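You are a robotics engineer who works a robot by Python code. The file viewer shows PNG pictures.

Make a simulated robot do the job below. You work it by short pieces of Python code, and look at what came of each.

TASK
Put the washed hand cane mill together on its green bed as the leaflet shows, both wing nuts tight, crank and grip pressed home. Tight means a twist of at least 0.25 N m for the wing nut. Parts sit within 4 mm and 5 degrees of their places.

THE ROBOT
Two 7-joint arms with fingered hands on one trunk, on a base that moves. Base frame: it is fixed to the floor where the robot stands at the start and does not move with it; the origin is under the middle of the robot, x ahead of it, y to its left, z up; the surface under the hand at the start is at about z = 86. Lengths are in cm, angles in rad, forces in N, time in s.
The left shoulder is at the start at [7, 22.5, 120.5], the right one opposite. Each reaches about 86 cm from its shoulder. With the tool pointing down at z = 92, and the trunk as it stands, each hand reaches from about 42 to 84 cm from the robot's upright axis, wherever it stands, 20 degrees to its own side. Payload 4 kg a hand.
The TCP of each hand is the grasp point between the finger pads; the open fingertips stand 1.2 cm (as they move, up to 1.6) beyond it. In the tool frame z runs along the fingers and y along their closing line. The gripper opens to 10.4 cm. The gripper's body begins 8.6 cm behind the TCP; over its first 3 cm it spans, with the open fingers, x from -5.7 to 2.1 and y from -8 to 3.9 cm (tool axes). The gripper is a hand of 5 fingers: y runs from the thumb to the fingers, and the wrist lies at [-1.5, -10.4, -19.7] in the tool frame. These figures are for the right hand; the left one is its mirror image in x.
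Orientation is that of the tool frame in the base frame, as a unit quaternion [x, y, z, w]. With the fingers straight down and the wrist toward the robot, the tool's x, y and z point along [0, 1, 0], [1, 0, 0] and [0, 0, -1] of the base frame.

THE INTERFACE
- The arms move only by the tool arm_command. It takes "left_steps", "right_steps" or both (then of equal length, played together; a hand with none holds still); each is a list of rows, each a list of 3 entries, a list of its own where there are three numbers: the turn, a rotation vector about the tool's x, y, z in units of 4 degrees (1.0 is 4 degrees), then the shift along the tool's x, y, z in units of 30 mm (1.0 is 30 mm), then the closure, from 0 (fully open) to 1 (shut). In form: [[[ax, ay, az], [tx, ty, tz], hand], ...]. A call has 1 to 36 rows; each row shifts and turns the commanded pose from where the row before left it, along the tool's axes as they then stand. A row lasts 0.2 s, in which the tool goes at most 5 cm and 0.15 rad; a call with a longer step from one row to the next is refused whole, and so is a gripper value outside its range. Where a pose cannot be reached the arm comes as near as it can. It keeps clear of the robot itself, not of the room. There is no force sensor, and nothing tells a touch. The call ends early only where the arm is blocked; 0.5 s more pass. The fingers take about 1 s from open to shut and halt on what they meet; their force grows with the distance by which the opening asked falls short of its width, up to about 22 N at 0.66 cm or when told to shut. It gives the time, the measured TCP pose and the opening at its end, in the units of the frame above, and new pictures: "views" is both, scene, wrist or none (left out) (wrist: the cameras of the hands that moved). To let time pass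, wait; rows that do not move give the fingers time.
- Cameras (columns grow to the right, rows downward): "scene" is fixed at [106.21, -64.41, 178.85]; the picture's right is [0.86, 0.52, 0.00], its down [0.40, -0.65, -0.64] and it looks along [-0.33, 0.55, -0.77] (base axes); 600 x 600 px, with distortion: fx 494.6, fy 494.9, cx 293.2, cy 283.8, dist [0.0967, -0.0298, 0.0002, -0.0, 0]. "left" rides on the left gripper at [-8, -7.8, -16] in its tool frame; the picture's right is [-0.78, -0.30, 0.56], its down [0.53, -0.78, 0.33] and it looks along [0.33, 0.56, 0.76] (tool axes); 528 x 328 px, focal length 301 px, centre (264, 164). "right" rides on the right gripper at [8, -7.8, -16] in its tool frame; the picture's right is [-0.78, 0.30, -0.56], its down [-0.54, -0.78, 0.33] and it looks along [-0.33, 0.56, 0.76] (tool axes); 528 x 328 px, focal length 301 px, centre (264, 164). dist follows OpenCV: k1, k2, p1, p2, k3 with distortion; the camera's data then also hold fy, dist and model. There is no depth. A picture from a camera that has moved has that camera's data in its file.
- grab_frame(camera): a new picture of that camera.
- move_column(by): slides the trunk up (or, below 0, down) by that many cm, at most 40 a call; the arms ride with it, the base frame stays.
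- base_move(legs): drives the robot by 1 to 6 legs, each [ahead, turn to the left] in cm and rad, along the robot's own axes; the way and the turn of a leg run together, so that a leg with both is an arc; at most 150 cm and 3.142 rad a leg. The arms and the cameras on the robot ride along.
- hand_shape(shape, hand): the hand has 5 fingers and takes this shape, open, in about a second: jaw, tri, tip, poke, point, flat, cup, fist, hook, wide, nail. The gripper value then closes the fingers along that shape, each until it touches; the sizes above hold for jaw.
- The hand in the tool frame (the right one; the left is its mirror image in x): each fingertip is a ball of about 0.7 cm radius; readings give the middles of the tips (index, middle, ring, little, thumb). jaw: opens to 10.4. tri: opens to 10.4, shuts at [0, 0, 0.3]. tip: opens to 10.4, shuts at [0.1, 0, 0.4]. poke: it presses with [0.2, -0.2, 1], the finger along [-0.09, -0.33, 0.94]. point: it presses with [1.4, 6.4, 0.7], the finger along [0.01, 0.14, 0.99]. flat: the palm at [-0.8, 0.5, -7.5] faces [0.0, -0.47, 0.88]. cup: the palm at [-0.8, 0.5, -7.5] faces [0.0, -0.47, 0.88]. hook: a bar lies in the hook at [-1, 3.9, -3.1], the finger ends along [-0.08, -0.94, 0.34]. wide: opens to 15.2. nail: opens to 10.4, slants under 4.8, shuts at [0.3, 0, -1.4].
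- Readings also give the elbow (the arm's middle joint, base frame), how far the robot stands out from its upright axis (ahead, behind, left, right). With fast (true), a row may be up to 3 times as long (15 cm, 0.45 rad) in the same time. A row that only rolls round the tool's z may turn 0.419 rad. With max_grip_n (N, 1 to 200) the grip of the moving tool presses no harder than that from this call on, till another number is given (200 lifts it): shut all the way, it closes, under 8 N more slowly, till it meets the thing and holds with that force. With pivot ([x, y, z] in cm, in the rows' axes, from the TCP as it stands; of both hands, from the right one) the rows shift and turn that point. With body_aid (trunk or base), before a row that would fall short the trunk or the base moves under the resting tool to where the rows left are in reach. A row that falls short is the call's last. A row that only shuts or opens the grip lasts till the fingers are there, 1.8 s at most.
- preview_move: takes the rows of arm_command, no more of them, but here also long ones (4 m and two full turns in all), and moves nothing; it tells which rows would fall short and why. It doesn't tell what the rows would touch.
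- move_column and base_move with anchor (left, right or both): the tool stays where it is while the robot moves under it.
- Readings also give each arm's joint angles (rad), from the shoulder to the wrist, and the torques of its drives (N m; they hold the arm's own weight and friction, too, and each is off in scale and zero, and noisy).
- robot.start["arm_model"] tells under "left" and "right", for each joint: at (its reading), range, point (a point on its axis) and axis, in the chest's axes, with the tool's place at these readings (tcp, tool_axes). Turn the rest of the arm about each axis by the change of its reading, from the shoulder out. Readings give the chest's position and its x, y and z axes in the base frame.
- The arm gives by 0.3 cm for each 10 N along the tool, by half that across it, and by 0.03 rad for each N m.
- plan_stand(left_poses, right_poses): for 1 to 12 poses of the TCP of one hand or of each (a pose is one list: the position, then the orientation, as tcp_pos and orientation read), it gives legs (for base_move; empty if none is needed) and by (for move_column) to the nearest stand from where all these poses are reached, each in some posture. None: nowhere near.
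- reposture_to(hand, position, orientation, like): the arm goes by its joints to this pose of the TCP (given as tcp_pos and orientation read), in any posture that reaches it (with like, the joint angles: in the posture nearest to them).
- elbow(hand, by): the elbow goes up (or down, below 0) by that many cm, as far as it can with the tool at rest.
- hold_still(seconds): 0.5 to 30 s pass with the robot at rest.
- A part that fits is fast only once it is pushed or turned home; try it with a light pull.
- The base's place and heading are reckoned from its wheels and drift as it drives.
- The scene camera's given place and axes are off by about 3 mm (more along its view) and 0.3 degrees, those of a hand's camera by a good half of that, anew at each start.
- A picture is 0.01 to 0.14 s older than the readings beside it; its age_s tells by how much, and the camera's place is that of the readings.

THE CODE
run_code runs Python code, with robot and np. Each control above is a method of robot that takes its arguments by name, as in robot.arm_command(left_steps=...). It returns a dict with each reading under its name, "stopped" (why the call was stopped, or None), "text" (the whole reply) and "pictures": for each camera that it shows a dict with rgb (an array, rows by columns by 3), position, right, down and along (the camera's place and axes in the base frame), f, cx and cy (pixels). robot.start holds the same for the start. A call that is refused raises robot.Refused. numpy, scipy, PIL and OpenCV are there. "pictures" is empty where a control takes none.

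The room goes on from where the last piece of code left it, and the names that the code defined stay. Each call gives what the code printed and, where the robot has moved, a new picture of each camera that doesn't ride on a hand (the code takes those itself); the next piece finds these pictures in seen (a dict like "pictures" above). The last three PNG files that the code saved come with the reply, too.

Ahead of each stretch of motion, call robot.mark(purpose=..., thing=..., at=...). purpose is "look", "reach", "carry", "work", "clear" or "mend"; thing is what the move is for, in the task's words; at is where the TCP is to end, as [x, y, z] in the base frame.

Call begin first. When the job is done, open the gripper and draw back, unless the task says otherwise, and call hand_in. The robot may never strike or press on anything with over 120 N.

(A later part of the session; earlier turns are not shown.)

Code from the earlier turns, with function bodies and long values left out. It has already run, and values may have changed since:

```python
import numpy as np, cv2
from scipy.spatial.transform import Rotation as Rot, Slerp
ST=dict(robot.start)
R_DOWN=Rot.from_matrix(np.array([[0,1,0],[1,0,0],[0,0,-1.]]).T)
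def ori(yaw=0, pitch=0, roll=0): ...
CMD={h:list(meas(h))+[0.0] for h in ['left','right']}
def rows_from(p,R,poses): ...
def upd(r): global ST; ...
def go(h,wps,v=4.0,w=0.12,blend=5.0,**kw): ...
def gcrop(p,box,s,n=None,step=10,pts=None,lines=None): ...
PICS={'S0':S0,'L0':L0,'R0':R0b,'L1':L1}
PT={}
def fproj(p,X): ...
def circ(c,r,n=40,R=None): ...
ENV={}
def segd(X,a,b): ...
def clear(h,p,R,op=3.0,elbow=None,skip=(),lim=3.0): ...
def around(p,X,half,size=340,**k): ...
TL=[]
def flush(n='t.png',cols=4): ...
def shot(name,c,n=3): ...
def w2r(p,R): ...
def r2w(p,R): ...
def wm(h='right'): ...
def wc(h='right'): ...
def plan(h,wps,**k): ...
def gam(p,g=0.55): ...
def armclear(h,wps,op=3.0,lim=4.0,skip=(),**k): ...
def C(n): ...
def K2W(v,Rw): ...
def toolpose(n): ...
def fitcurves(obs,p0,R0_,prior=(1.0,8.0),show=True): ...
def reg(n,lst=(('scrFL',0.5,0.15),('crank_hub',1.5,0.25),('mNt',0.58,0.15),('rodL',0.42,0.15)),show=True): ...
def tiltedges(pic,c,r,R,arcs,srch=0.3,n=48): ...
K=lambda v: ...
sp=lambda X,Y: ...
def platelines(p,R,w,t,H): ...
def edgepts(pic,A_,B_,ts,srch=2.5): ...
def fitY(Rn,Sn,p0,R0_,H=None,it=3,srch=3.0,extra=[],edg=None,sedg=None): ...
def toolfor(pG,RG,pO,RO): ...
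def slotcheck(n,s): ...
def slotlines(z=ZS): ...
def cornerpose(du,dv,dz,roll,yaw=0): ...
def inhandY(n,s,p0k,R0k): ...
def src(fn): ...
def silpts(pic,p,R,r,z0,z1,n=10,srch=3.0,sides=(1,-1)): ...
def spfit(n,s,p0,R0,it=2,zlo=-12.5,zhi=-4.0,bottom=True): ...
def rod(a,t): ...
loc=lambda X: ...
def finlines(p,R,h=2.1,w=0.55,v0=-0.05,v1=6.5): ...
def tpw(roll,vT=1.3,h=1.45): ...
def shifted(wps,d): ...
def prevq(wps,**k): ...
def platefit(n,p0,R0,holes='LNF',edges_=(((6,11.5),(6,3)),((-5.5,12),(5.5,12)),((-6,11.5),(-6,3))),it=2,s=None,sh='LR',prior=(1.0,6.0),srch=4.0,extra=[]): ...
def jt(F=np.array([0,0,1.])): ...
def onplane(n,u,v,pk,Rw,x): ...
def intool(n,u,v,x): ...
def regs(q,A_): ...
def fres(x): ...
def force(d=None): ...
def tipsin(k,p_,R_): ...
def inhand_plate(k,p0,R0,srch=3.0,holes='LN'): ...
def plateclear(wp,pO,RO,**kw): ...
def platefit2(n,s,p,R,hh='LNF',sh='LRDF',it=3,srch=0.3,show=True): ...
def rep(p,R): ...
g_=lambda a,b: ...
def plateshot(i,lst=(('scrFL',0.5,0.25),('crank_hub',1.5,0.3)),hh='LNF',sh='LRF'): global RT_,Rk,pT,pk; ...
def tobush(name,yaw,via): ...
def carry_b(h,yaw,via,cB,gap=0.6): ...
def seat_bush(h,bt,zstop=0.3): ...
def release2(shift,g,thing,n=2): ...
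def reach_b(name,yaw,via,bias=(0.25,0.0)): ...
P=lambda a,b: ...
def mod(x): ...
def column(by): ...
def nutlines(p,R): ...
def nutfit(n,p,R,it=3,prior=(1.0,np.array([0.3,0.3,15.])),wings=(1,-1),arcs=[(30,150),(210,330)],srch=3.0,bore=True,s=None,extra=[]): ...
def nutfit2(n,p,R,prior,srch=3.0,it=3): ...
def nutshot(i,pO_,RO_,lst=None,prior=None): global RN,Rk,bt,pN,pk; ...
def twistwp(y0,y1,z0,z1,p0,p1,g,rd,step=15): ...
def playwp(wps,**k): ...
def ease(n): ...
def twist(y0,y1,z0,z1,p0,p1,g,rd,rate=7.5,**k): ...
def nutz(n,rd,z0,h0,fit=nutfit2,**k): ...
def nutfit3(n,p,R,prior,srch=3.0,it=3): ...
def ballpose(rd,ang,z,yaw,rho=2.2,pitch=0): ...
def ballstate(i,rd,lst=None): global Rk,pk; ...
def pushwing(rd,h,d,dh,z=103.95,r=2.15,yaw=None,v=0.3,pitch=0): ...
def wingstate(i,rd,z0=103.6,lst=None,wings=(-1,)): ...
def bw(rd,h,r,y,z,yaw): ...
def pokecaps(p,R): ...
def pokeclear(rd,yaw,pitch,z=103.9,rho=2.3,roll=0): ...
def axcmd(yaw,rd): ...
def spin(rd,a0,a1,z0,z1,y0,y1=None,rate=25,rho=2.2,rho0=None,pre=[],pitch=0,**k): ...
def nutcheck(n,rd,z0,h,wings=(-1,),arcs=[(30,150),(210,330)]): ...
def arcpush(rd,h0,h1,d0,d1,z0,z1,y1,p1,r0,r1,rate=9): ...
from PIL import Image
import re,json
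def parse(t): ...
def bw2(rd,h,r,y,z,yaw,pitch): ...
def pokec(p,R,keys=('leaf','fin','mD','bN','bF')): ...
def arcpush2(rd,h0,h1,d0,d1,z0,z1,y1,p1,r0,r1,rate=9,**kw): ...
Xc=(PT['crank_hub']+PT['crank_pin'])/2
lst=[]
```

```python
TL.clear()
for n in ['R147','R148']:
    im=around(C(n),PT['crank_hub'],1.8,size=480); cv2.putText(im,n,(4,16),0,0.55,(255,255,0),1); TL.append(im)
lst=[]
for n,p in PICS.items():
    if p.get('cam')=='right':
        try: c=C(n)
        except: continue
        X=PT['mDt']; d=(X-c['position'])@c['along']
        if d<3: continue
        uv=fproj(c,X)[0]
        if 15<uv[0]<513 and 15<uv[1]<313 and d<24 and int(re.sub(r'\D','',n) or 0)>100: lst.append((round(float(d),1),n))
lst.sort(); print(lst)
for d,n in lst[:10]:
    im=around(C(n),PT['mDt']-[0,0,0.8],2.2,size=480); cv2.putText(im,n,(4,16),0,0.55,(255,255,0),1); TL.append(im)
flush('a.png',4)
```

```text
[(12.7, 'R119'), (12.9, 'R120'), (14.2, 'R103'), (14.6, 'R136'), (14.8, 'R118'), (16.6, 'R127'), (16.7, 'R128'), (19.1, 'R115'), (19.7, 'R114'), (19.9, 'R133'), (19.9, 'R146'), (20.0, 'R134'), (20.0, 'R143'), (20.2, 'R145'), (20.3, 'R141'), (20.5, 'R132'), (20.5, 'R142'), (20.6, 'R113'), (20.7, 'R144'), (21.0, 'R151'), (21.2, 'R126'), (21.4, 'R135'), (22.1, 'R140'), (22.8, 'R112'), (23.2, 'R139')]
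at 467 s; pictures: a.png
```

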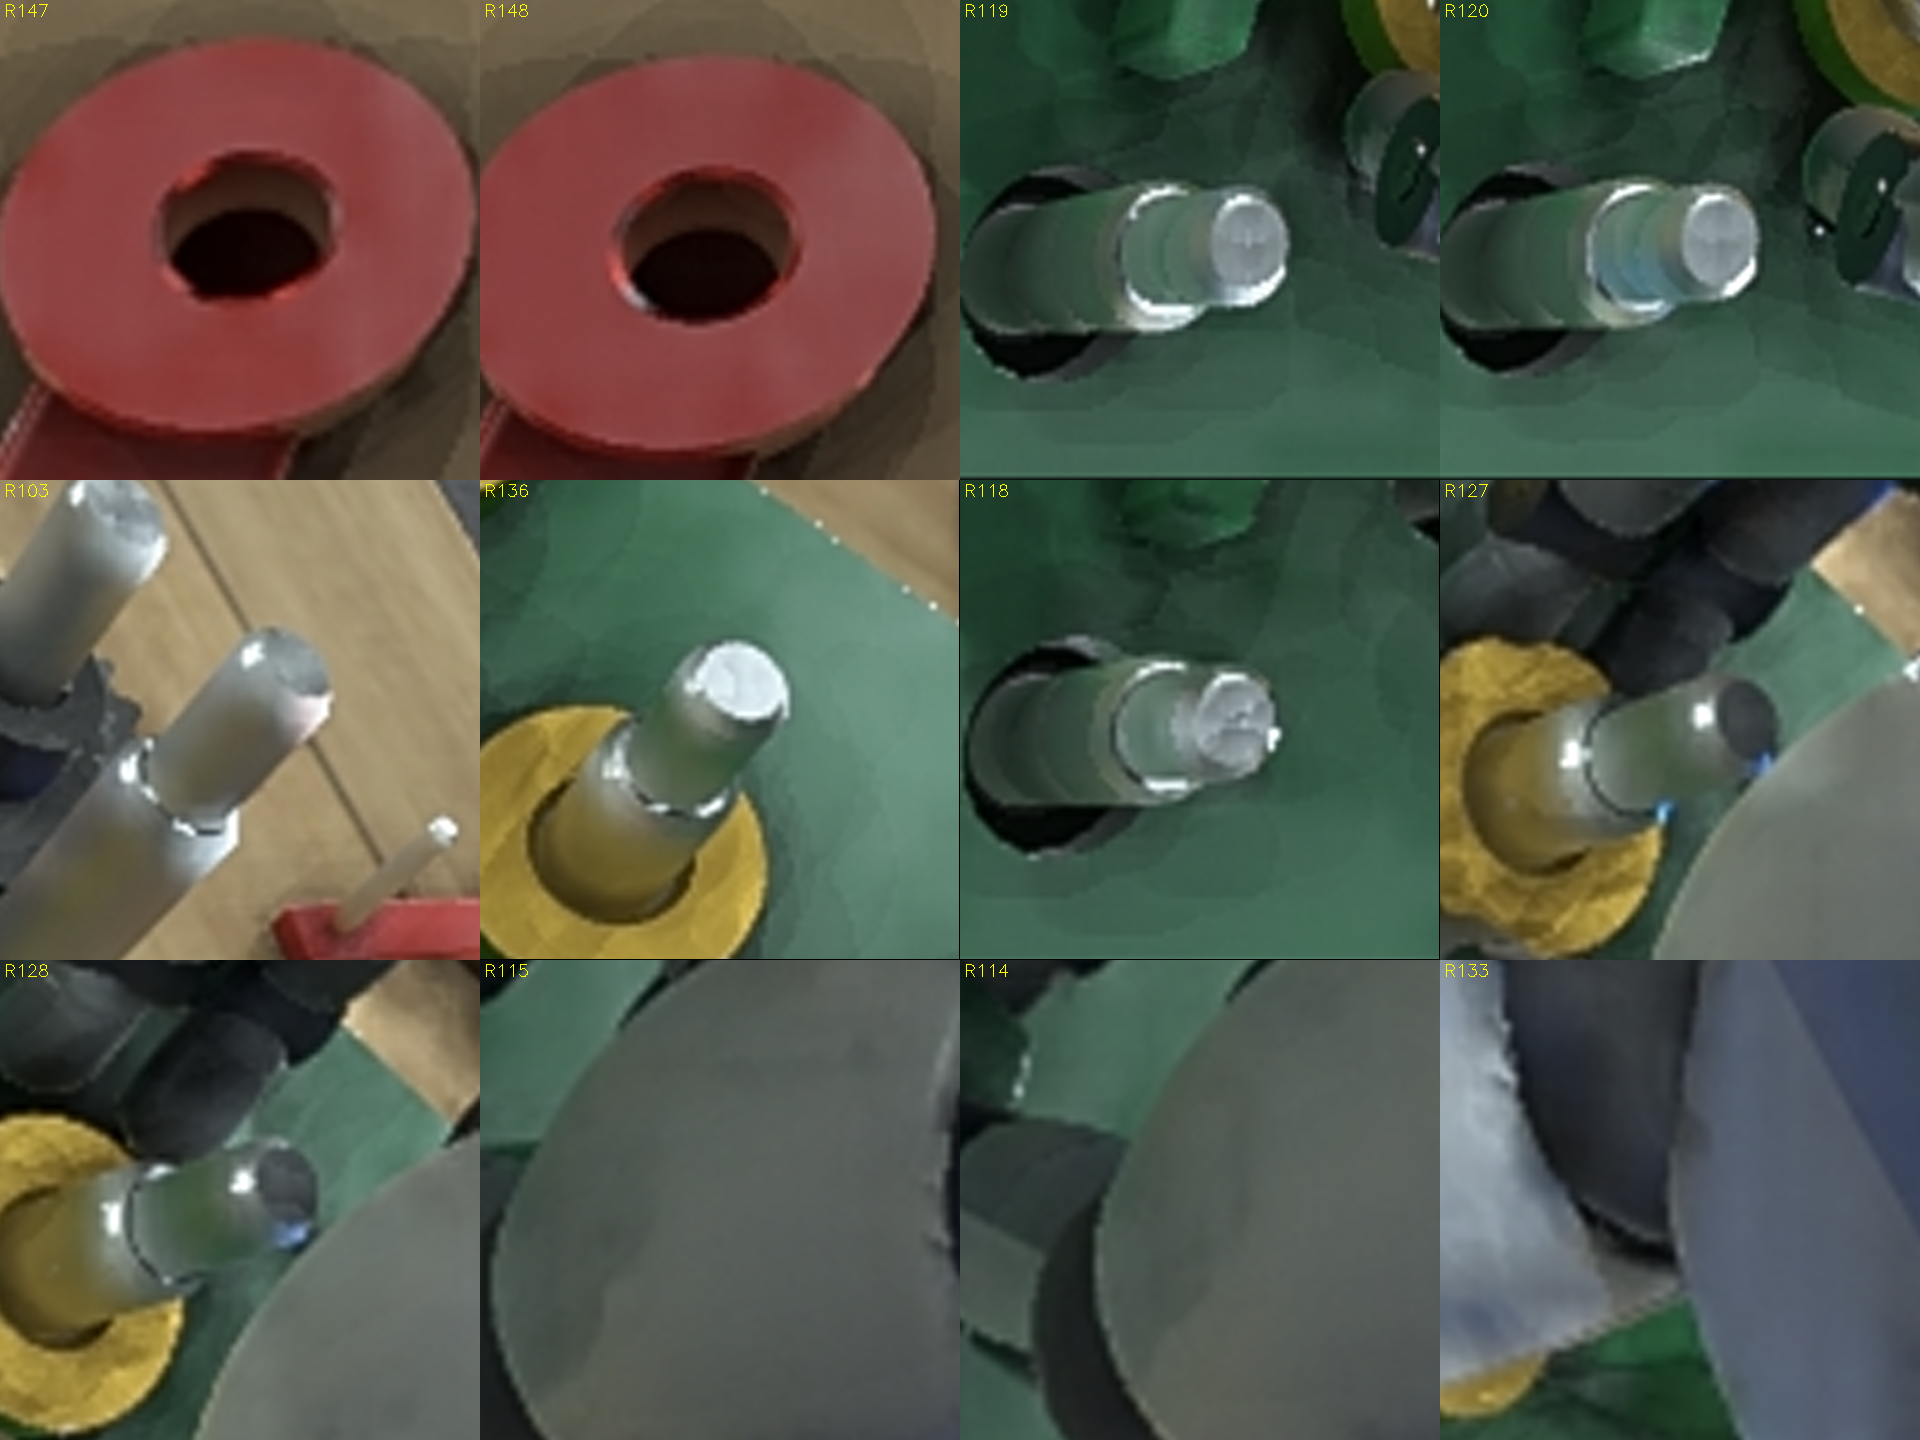

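```python
CK=dict(H=1.97,t=1.0,w=1.0,L=11.18,E=12.1,pr=0.4,ph=5.97)
def cranklines(p,R,c=CK):
    # p: centre of the hub's top; x along the arm
    H,t,w,L,E,pr,ph=[c[k] for k in ('H','t','w','L','E','pr','ph')]; x0=np.sqrt(1.5**2-w*w)
    Ls=[circ([0,0,0],1.5),circ([0,0,0],0.55),circ([0,0,-H],1.5),circ([L,0,t-H],pr),circ([L,0,ph-H],pr*0.75)]
    for z in (-H,t-H): Ls.append(np.array([[x0,w,z],[E,w,z],[E,-w,z],[x0,-w,z]]))
    for y in (w,-w): Ls.append(np.array([[E,y,-H],[E,y,t-H]])); Ls.append(np.array([[x0,y,-H],[x0,y,t-H]]))
    Ls.append(np.array([[L,0,t-H],[L,0,ph-H]]))
    return [p+R.apply(l) for l in Ls]
d_=PT['crank_pin']-PT['crank_hub']; CKh=np.degrees(np.arctan2(d_[1],d_[0])); print(CKh,np.linalg.norm(d_[:2]))
CKp=PT['crank_hub'].copy(); CKR=Rot.from_euler('z',CKh,degrees=True)
TL.clear()
for n in ['R107','R136','R11','R61','R103','R147']:
    im=around(C(n),Xc,7.5,size=640,lines=cranklines(CKp,CKR)); cv2.putText(im,n,(4,16),0,0.55,(255,255,0),1); TL.append(im)
flush('a.png',3)
```

```text
158.5255691850225 11.180840213885837
at 467 s; pictures: a.png
```

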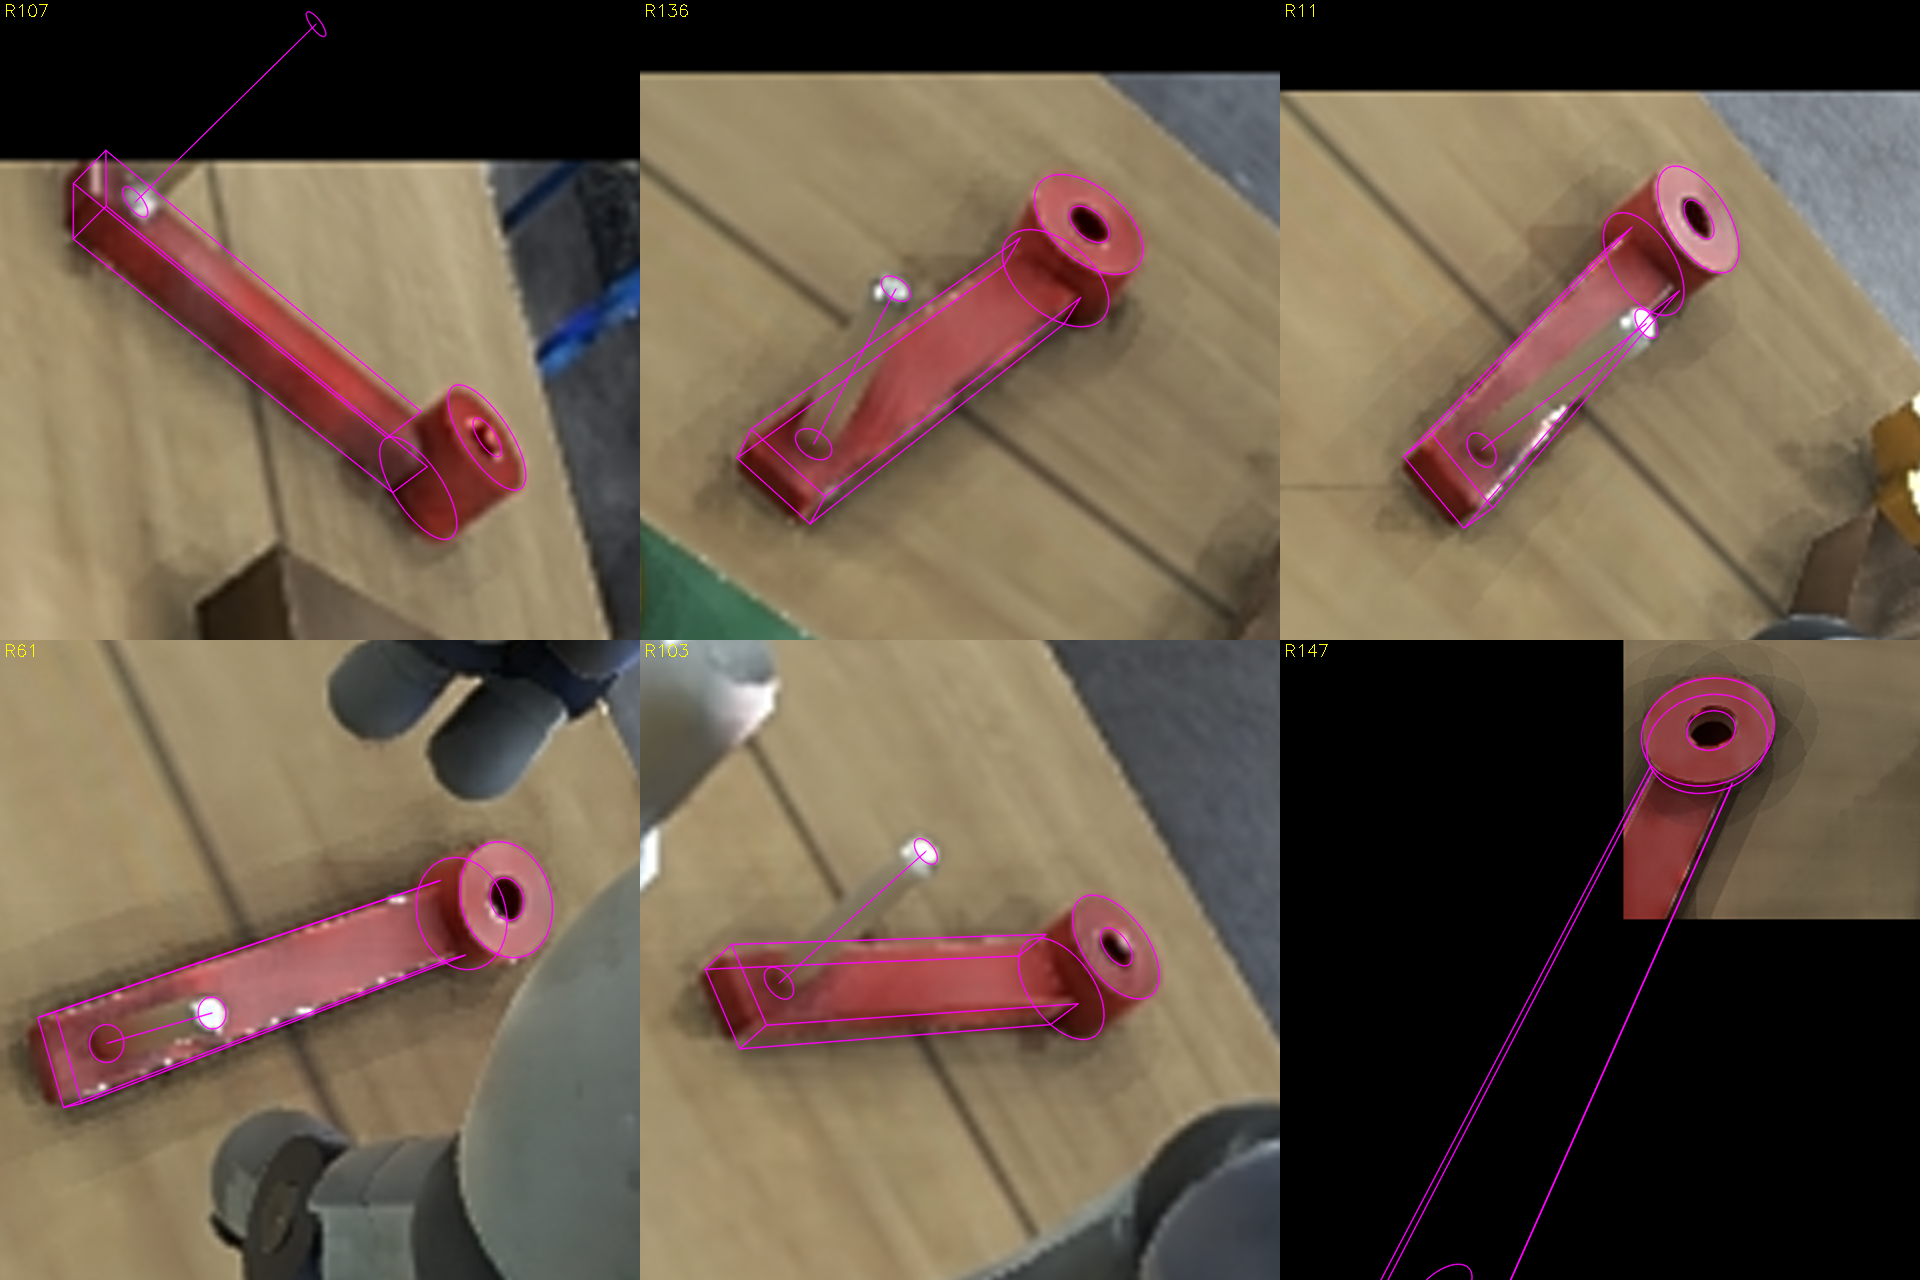

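```python
TL.clear(); CK['E']=12.25
for n in ['R107','R103','R136','R11']:
    X=CKp+CKR.apply([1.2,0,-1])
    TL.append(around(C(n),X,2.6,size=480))
for n in ['R107','R103','R136','R11']:
    TL.append(around(C(n),X,2.6,size=480,lines=cranklines(CKp,CKR)))
flush('a.png',4)
for dz in (0,6,9,12):
  for yaw,pitch in [(-21.5,-5),(-15,-5),(-21.5,0)]:
    R=ori(yaw,pitch); pc,Rc_=wc()
    w=[(pc+[1.5,-0.5,4+0],Rc_,0.0),(np.array([68,12,106]),ori(5,0),0.0),(CKp+[0,0,0+dz],R,0.0)]
    print(dz,yaw,pitch,prevq(w))
for n in ['R119','R120','R127','R128','R129','R130']:
    if n in PICS: print(n,PICS[n]['cmd'][2],PICS[n]['tips'].tolist())
```

```text
0 -21.5 -5 right hand would fall short: row 14, 15 (row 14: the arm would meet the robot's body; short by 1.3 cm and 0.017 rad; the last pose is in reach with the trunk moved by -10
0 -15 -5 right hand would fall short: row 14, 15 (row 14: the arm is stretched; short by 0.6 cm and 0.017 rad; the last pose is in reach with the trunk moved by -5.0 cm; with body
0 -21.5 0 right hand would fall short: row 14, 15 (row 14: the arm would meet the robot's body; short by 0.4 cm and 0.0 rad; the last pose is in reach with the trunk moved by -5.0 
6 -21.5 -5 ok
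6 -15 -5 ok
6 -21.5 0 ok
9 -21.5 -5 ok
9 -15 -5 ok
9 -21.5 0 ok
12 -21.5 -5 ok
12 -15 -5 ok
12 -21.5 0 ok
R119 1.0 [[0.89, 1.82, 0.43], [-0.89, 1.84, 0.33], [-2.47, -0.38, -6.47], [-3.67, -0.65, -7.0], [0.04, -2.07, 0.32]]
R120 0.6 [[0.89, 2.49, 0.36], [-0.94, 2.6, 0.46], [-2.49, -0.48, -6.35], [-3.67, -0.65, -7.0], [0.01, -2.74, 0.32]]
R127 1.0 [[0.84, 1.85, 0.4], [-0.87, 1.85, 0.47], [-2.51, -0.4, -6.62], [-3.68, -0.48, -7.1], [-0.07, -2.11, 0.22]]
R128 0.6 [[0.98, 2.26, 0.46], [-0.98, 2.43, 0.43], [-2.51, -0.4, -6.62], [-3.76, -0.59, -6.98], [0.03, -2.58, 0.26]]
R129 0.62 [[0.86, 2.72, 0.32], [-0.96, 2.74, 0.42], [-2.54, -0.76, -5.44], [-3.64, -0.79, -6.28], [-0.04, -2.77, 0.33]]
R130 0.72 [[0.76, 2.18, 0.37], [-0.93, 2.08, 0.45], [-2.54, -0.76, -5.44], [-3.64, -0.79, -6.28], [-0.01, -2.14, 0.23]]
at 467 s; pictures: scene, a.png
```

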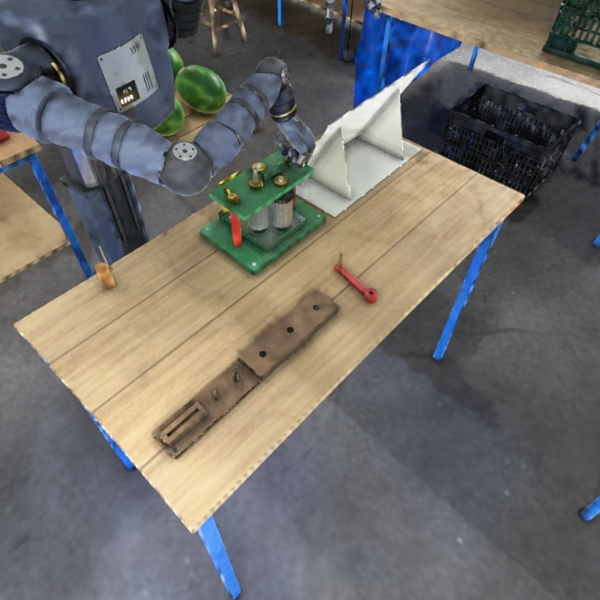

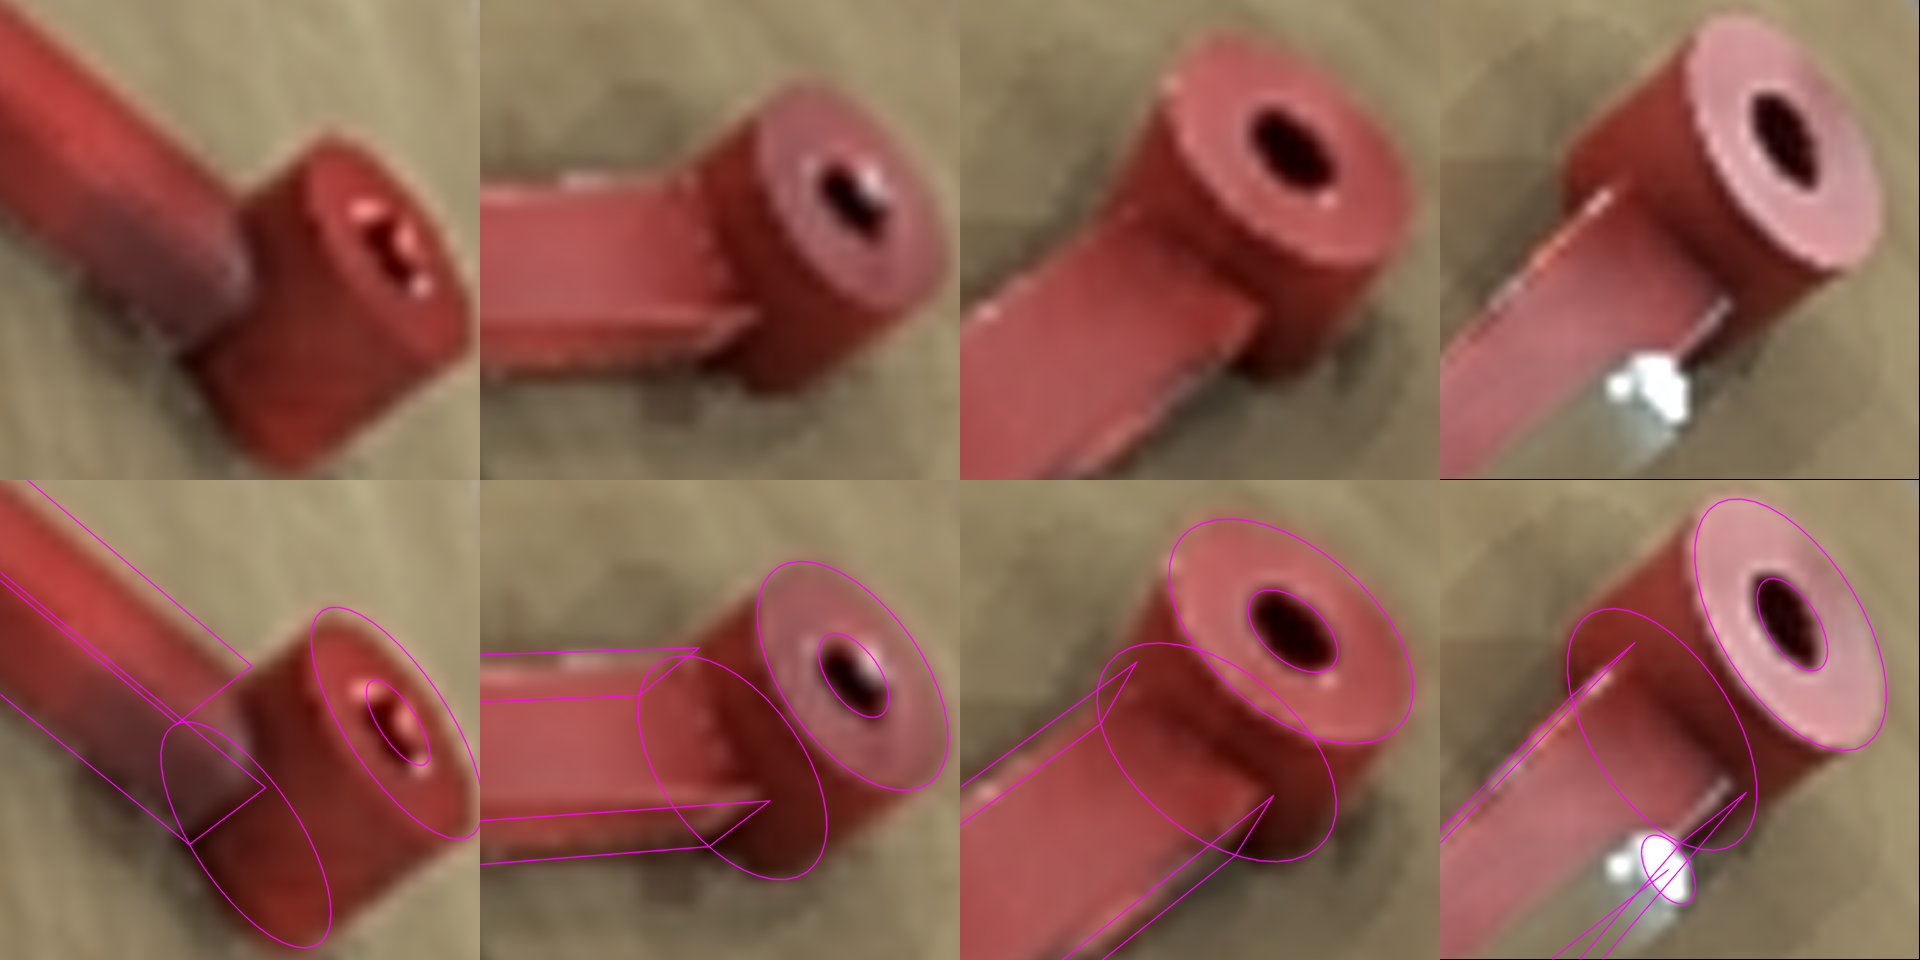

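```python
CK.update(t=0.9,w=0.9,H=2.0,ph=5.98)
RCK=ori(CKh-180,-5)
w0=bw2('rodL',-98,2.3,1.5,103.65,22,-20)
wps=[w0+(1.0,),(w0[0]+[1.5,-0.5,3.5],ori(20,-16),0.0,2.5),(np.array([68,14,107.5]),ori(0,-5),0.0),(CKp+[0,0,10.5],RCK,0.0)]
print(prevq(wps)); armclear('right',wps)
for p,R,g in plan('right',wps):
    p,R=r2w(p,R); c=pokec(p,R); print(p.round(1),min(v[0] for v in c.values()),c['leaf'])
pl,Rl=wm('left')[:2]
for dz in (0,7,10): print(dz,clear('left',pl-[0,0,dz],Rl,op=10.4,lim=15))
```

```text
ok
clearance {'leaf': (3.5, 'palm', [53.0, 22.0, 104.0]), 'rodL': (1.4, 'fing', [53.0, 22.0, 104.0]), 'mN': (3.9, 'thumb', [53.0, 22.0, 104.0]), 'mF': (3.4, 'fing', [53.0, 22.0, 104.0]), 'spL': (1.0, 'fing', [53.0, 22.0, 104.0]), 'plate': (-0.5, 'fing', [53.0, 22.0, 104.0]), 'fin': (-0.4, 'thumb', [53.0, 22.0, 104.0]), 'bN': (3.1, 'thumb', [53.0, 22.0, 104.0]), 'bF': (3.0, 'curl', [53.0, 22.0, 104.0])} | joint margin 0.19 end q [ 1.35 -0.21 -1.49  0.53  0.82 -1.22  1.24] elbow [ 52.  -9. 123.]
[ 52.9  22.  103.5] 1.1 (3.2, 'palm')
[ 53.8  21.8 103.6] 1.3 (3.4, 'palm')
[ 54.5  21.6 104.3] 1.6 (3.6, 'palm')
[ 55.5  21.3 106.3] 2.8 (3.8, 'palm')
[ 57.4  20.3 107.2] 4.5 (5.2, 'palm')
[ 60.6  18.4 107.3] 5.5 (8.3, 'palm')
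[ 63.9  16.4 107.4] 7.9 (10.5, 'cam')
[ 67.2  14.6 107.1] 10.4 (10.4, 'cam')
[ 70.4  13.1 106. ] 10.7 (10.7, 'cam')
[ 73.6  11.9 104.3] 11.8 (11.8, 'cam')
[ 76.8  10.7 102.5] 14.0 (14.0, 'cam')
[ 79.8   9.6 100.9] 16.9 (16.9, 'cam')
[82.   8.8 99.6] 19.3 (19.3, 'cam')
[83.5  8.2 98.8] 20.9 (20.9, 'cam')
[84.1  8.  98.4] 21.7 (21.7, 'cam')
0 [('leaf', 'fing', 13.9)]
7 [('leaf', 'fing', 8.0)]
10 [('leaf', 'fing', 6.1)]
at 467 s; pictures: scene
```

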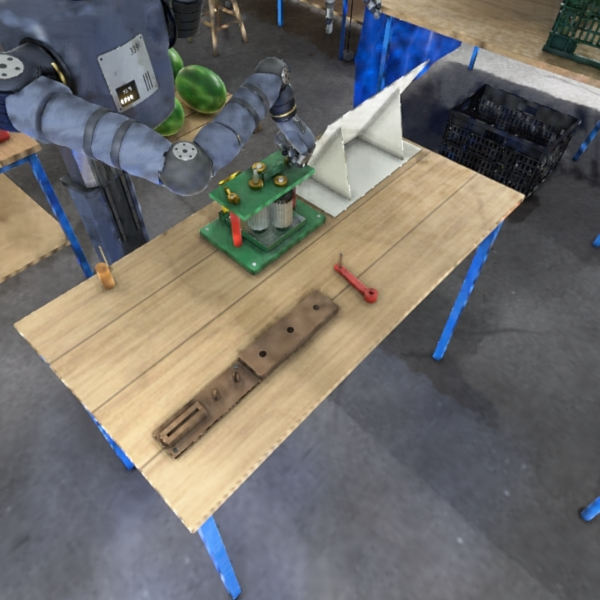

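```python
robot.mark(purpose='clear',thing='wing nut',at=[float(x) for x in wps[1][0]])
go('right',wps[:2])
shot('R160','right')
robot.mark(purpose='reach',thing='crank',at=[float(x) for x in CKp])
go('right',wps[2:])
r=robot.hand_shape(shape='tri',hand='right'); upd(r); CMD['right'][2]=0.0
column(-7)
shot('R161','right'); shot('S161','scene')
p_,R_=nutcheck('R160','rodL',103.6,-97,wings=(-1,))
Image.fromarray(gcrop(C('R161'),(0,0,528,328),3,step=50,lines=cranklines(CKp,CKR))).save('b.png')
```

```text
t=468.7 right tcp [ 55.76  21.23 107.24] err [-0.09 -0.18  0.14] rot err [-0.   0.1  0.2] w 0.00
t=471.6 right tcp [84.2   8.32 98.74] err [-0.07  0.07  0.32] rot err [ 0.2 -0.1  0.3] w 0.00
None right tcp [84.25  8.3  91.77] err [-0.02  0.05  0.35] rot err [ 0.1 -0.2  0.3] w 10.14 [13.22, 4.53, 123.83]
pose [ 52.45  24.34 103.85] euler zyx [-9.74e+01 -8.00e-02 -0.00e+00] sd [0.01 0.02 0.09 0.2  0.2  0.41] rms [0.2, 0.5, 0.4, 0.4, 0.4]
base above plate 0.27 [0.01 0.05 0.52]
Traceback (most recent call last):
  File "code305", line 9, in <module>
    p_,R_=nutcheck('R160','rodL',103.6,-97,wings=(-1,))
          ~~~~~~~~^^^^^^^^^^^^^^^^^^^^^^^^^^^^^^^^^^^^^
  File "code284", line 10, in nutcheck
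    TL.append(around(gam(C(n),0.5),p_,1.3,size=640,lines=[circ(np.r_[p_[:2],103.37],0.42),circ(p_,0.57)])); TL.append(around(gam(C('S'+n[1:]),0.7),p_,3.6,size=640,lines=nutlines(np.r_[PT[rd][:2],p_[2]],R_))); flush('a.png',3); return p_,R_
                                                                                                                                 ~^^^^^^^^^^^
  File "code49", line 15, in C
    def C(n): return toolcam(n[:-2]) if n.endswith('_t') else corr(PICS[n],PCAL.get(n))
                                                                   ~~~~^^^
KeyError: 'S160'
at 474 s; pictures: scene
```

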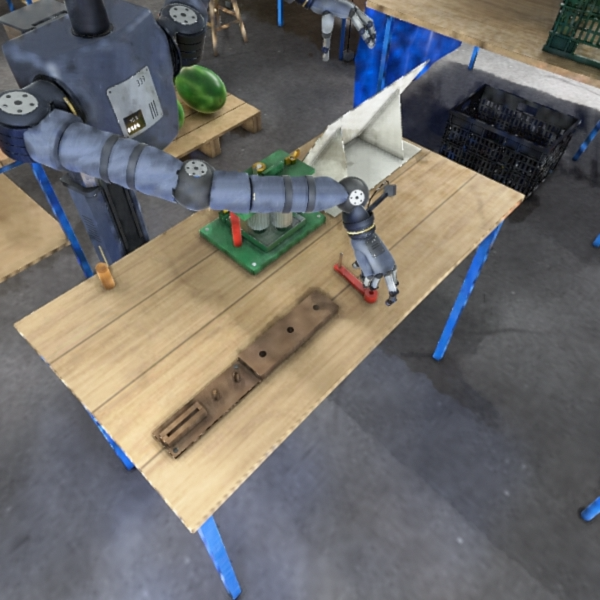

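```python
TL.clear()
Image.fromarray(gcrop(C('R161'),(0,0,528,328),3,step=50,lines=cranklines(CKp,CKR))).save('b.png')
```

```text
at 474 s; pictures: b.png
```

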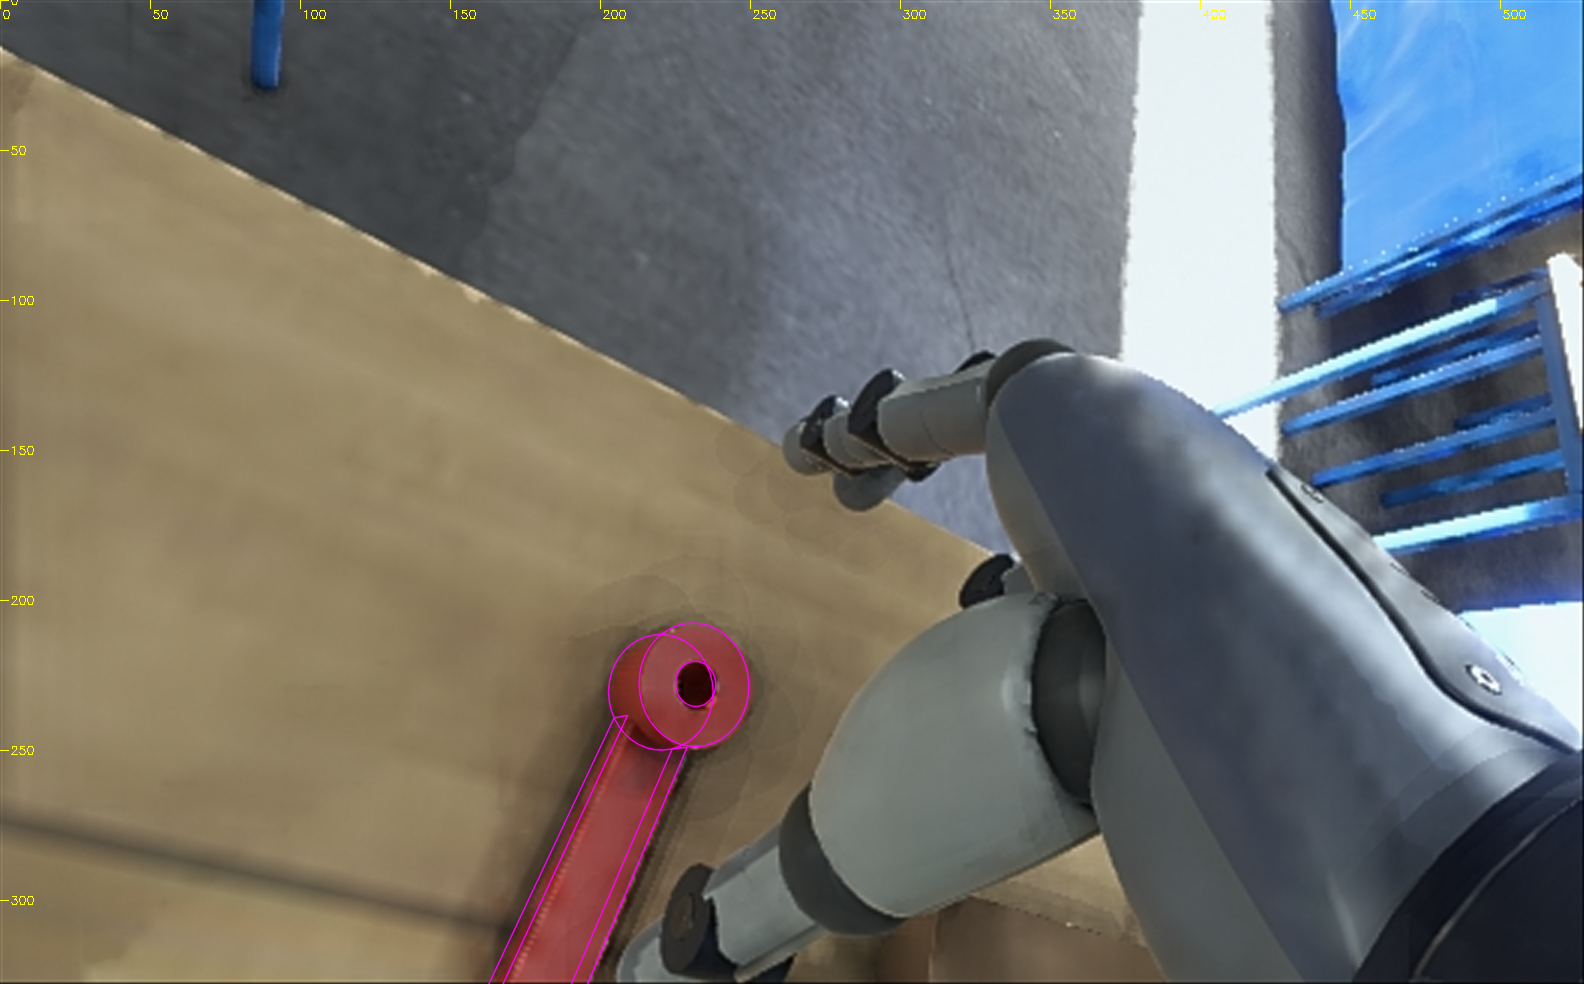

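```python
def crankfit(n,p,R,it=3,prior=(1.0,np.array([4,4,10.])),arcs=[(0,360)],srch=3.0,edges=((1,1),(-1,1)),xs=(2.5,7.0),bore=True,extra=[],show=True):
    H,t,w=CK['H'],CK['t'],CK['w']
    for k in range(it):
        sr=srch if k==0 else 1.5; sc=srch*0.07 if k==0 else 0.1
        obs=list(extra)+[(circ([0,0,0],1.5,80),n,tiltedges(n,p,1.5,R,arcs,srch=sc,n=40),0.5)]
        if bore: obs.append((circ([0,0,0],0.55),n,tiltedges(n,p,0.55,R,[(0,360)],srch=sc,n=20),1.0))
        for sg,top in edges:
            z=t*top-H; A_=np.array([xs[0],sg*w,z]); B_=np.array([xs[1],sg*w,z])
            obs.append((np.array([A_-(B_-A_),B_+(B_-A_)]),n,edgepts(n,p+R.apply(A_),p+R.apply(B_),np.linspace(0,1,8),srch=sr),0.7))
        p,R=fitcurves(obs,p,R,prior=prior,show=show and k==it-1)
    TL.append(around(gam(C(n),0.8),p+R.apply([1.5,0,0]),4.5,size=640,lines=cranklines(p,R))); return p,R
p_,R_=crankfit('R161',CKp,CKR,edges=((1,1),(-1,0)),prior=(1.0,np.array([.2,.2,5.])))
flush('a.png')
reg('R161',lst=(('crank_hub',1.5,0.2),),show=False)
pk,Rk=toolpose('R161'); print(pk.round(2),(pk-wc()[0]).round(2),(Rk.as_euler('ZYX',degrees=True)).round(2),PT['crank_hub'], wm()[0].round(2))
```

```text
pose [84.05  7.98 88.01] euler zyx [ 1.5887e+02  5.0000e-02 -3.0000e-02] sd [0.01 0.04 0.08 0.2  0.2  0.21] rms [0.5, 0.4, 0.8, 0.3]
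crank_hub R161 [84.07  7.93 87.92] r 1.50 rms 0.009
  big L0 gear3_old [-1.9 -0.2]
  big R45 mFt [-0.9 -0.8]
  big R55 mDt [ 0.7 -0.9]
cost 171.4 n 615 {'scene': [-0.12, 0.04, 0.75, 0.19, -0.19, 0.14], 'left': [0.02, -0.08, -0.09, 0.12, -0.13, -0.02], 'right': [0.01, -0.22, -0.11, -0.06, -0.15, -0.33]} {'B': [-0.14, -0.1, -0.05], 'M': [-0.2, -0.05, 0.0], 'B2': [-0.18, -0.01, -0.11], 'C': [-0.12, -0.05, -0.18], 'M2': [-0.18, -0.04, -0.17]}
[84.11  8.09 91.74] [0.   0.1  0.32] [-21.32   4.86   0.27] [84.09621398  7.98750093 87.93048504] [84.08  8.05 91.77]
at 474 s; pictures: a.png
```

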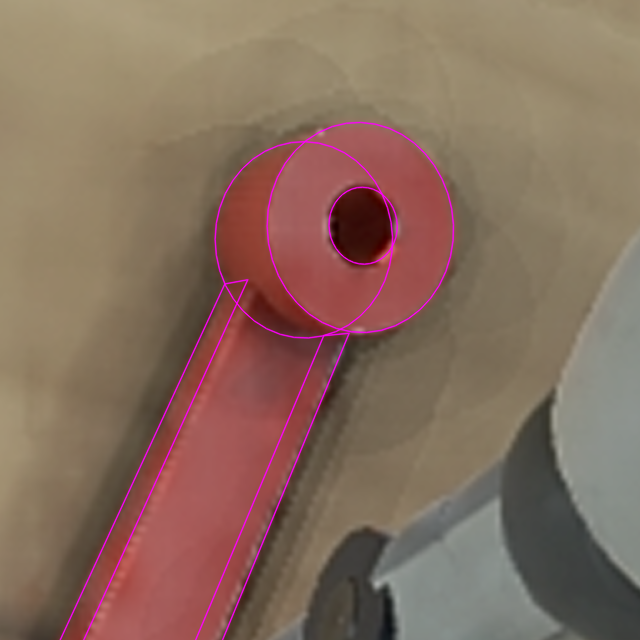

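```python
RCK=ori(-21.4,-5); off=K2W(np.array([-0.08,-0.03,-0.33]),RCK); err=pk-wc()[0]
pg=np.r_[PT['crank_hub'][:2]-off[:2],87.63]-err; print(pg,off)
wps=[(pg+[0,0,1.6],RCK,0.55,1.2),(pg,RCK,0.6,0.7)]
print(prevq(wps))
robot.mark(purpose='reach',thing='crank',at=[float(x) for x in pg])
go('right',wps,v=1.2,blend=1,max_grip_n=200)
shot('R162','right'); reg('R162',lst=(('crank_hub',1.5,0.2),),show=False)
pk,Rk=toolpose('R162'); tips=pk+(Rk*R_DOWN).apply(PICS['R162']['tips']); print(pk.round(2)); print(CKR.inv().apply(tips-PT['crank_hub']).round(2)); print(force())
Image.fromarray(gcrop(C('R162'),(150,140,370,328),6,step=20,lines=cranklines(PT['crank_hub'],CKR))).save('b.png')
```

```text
[84.20655775  7.87742605 87.30904013] [-0.1119258   0.01164176 -0.32177179]
ok
t=475.8 right tcp [84.19  8.22 87.94] err [-0.18  0.09  0.63] rot err [0.3 0.1 0.3] w 4.31
crank_hub R162 [84.26  7.91 87.93] r 1.50 rms 0.005
  big L0 gear3_old [-1.9 -0.2]
  big R45 mFt [-0.9 -0.8]
  big R55 mDt [ 0.7 -0.9]
cost 173.8 n 617 {'scene': [-0.13, 0.04, 0.75, 0.2, -0.19, 0.14], 'left': [0.02, -0.07, -0.08, 0.12, -0.12, -0.02], 'right': [-0.0, -0.21, -0.1, -0.07, -0.16, -0.35]} {'B': [-0.13, -0.1, -0.05], 'M': [-0.2, -0.05, 0.0], 'B2': [-0.16, -0.02, -0.1], 'C': [-0.11, -0.06, -0.17], 'M2': [-0.18, -0.04, -0.16]}
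[83.94  8.09 87.99]
[[-2.08 -0.86 -0.55]
 [-2.14  0.84 -0.41]
 [ 0.38  2.54  5.78]
 [ 0.37  3.65  6.4 ]
 [ 3.59  0.08  0.01]]
(-2.3, array([ 2.9, -0.9, -5.4]), array([-2.77,  1.54, -0.14, -0.72, -0.22,  0.02, -0.03]))
at 476 s; pictures: scene, b.png
```

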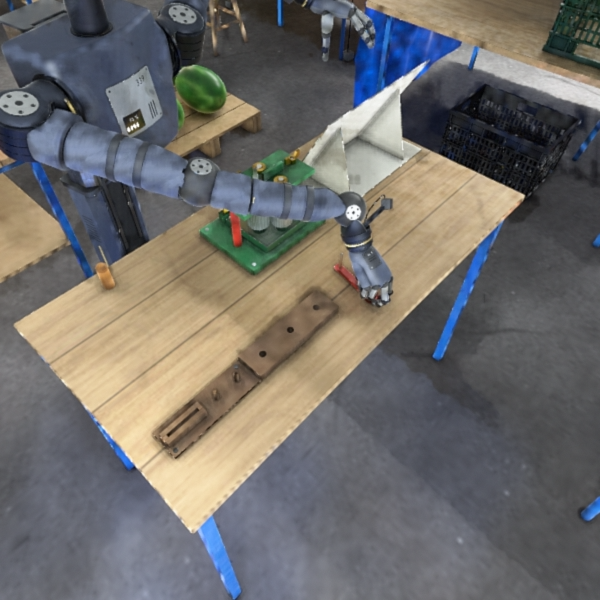

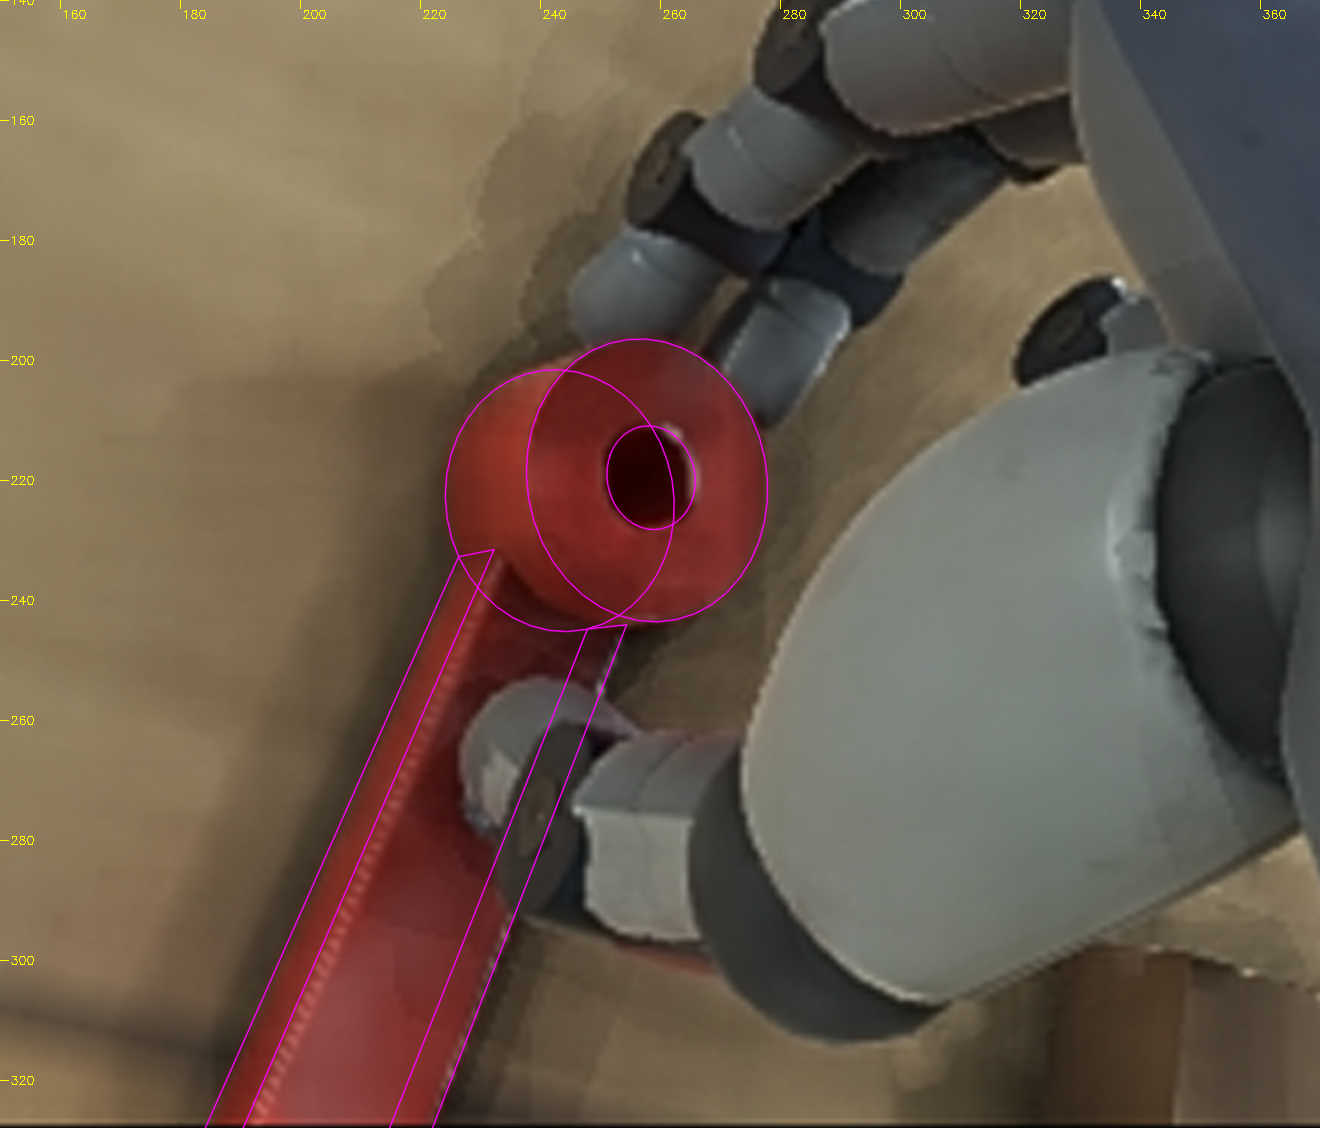

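```python
print(PICS['R162']['tips'])
def sphlines(c,X,r):
    d=X-c['position']; d/=np.linalg.norm(d); R=Rot.align_vectors([d],[[0,0,1]])[0]; return circ(X,r,R=R)
TL.clear()
for n in ['R162','R161','R148','R129']:
    c=C(n+'_t'); T=R_DOWN.apply(PICS[n]['tips'])
    for j in (4,0):
        TL.append(around(gam(c,0.7),T[j],2.2,size=480,lines=[sphlines(c,T[j],0.7),np.array([T[j],T[j]-[0,0,1.1]])]))
flush('a.png',4)
```

```text
[[ 0.81  2.33  0.42]
 [-0.89  2.36  0.27]
 [-2.54 -0.71 -5.68]
 [-3.64 -0.76 -6.3 ]
 [-0.1  -3.38  0.37]]
at 476 s; pictures: a.png
```

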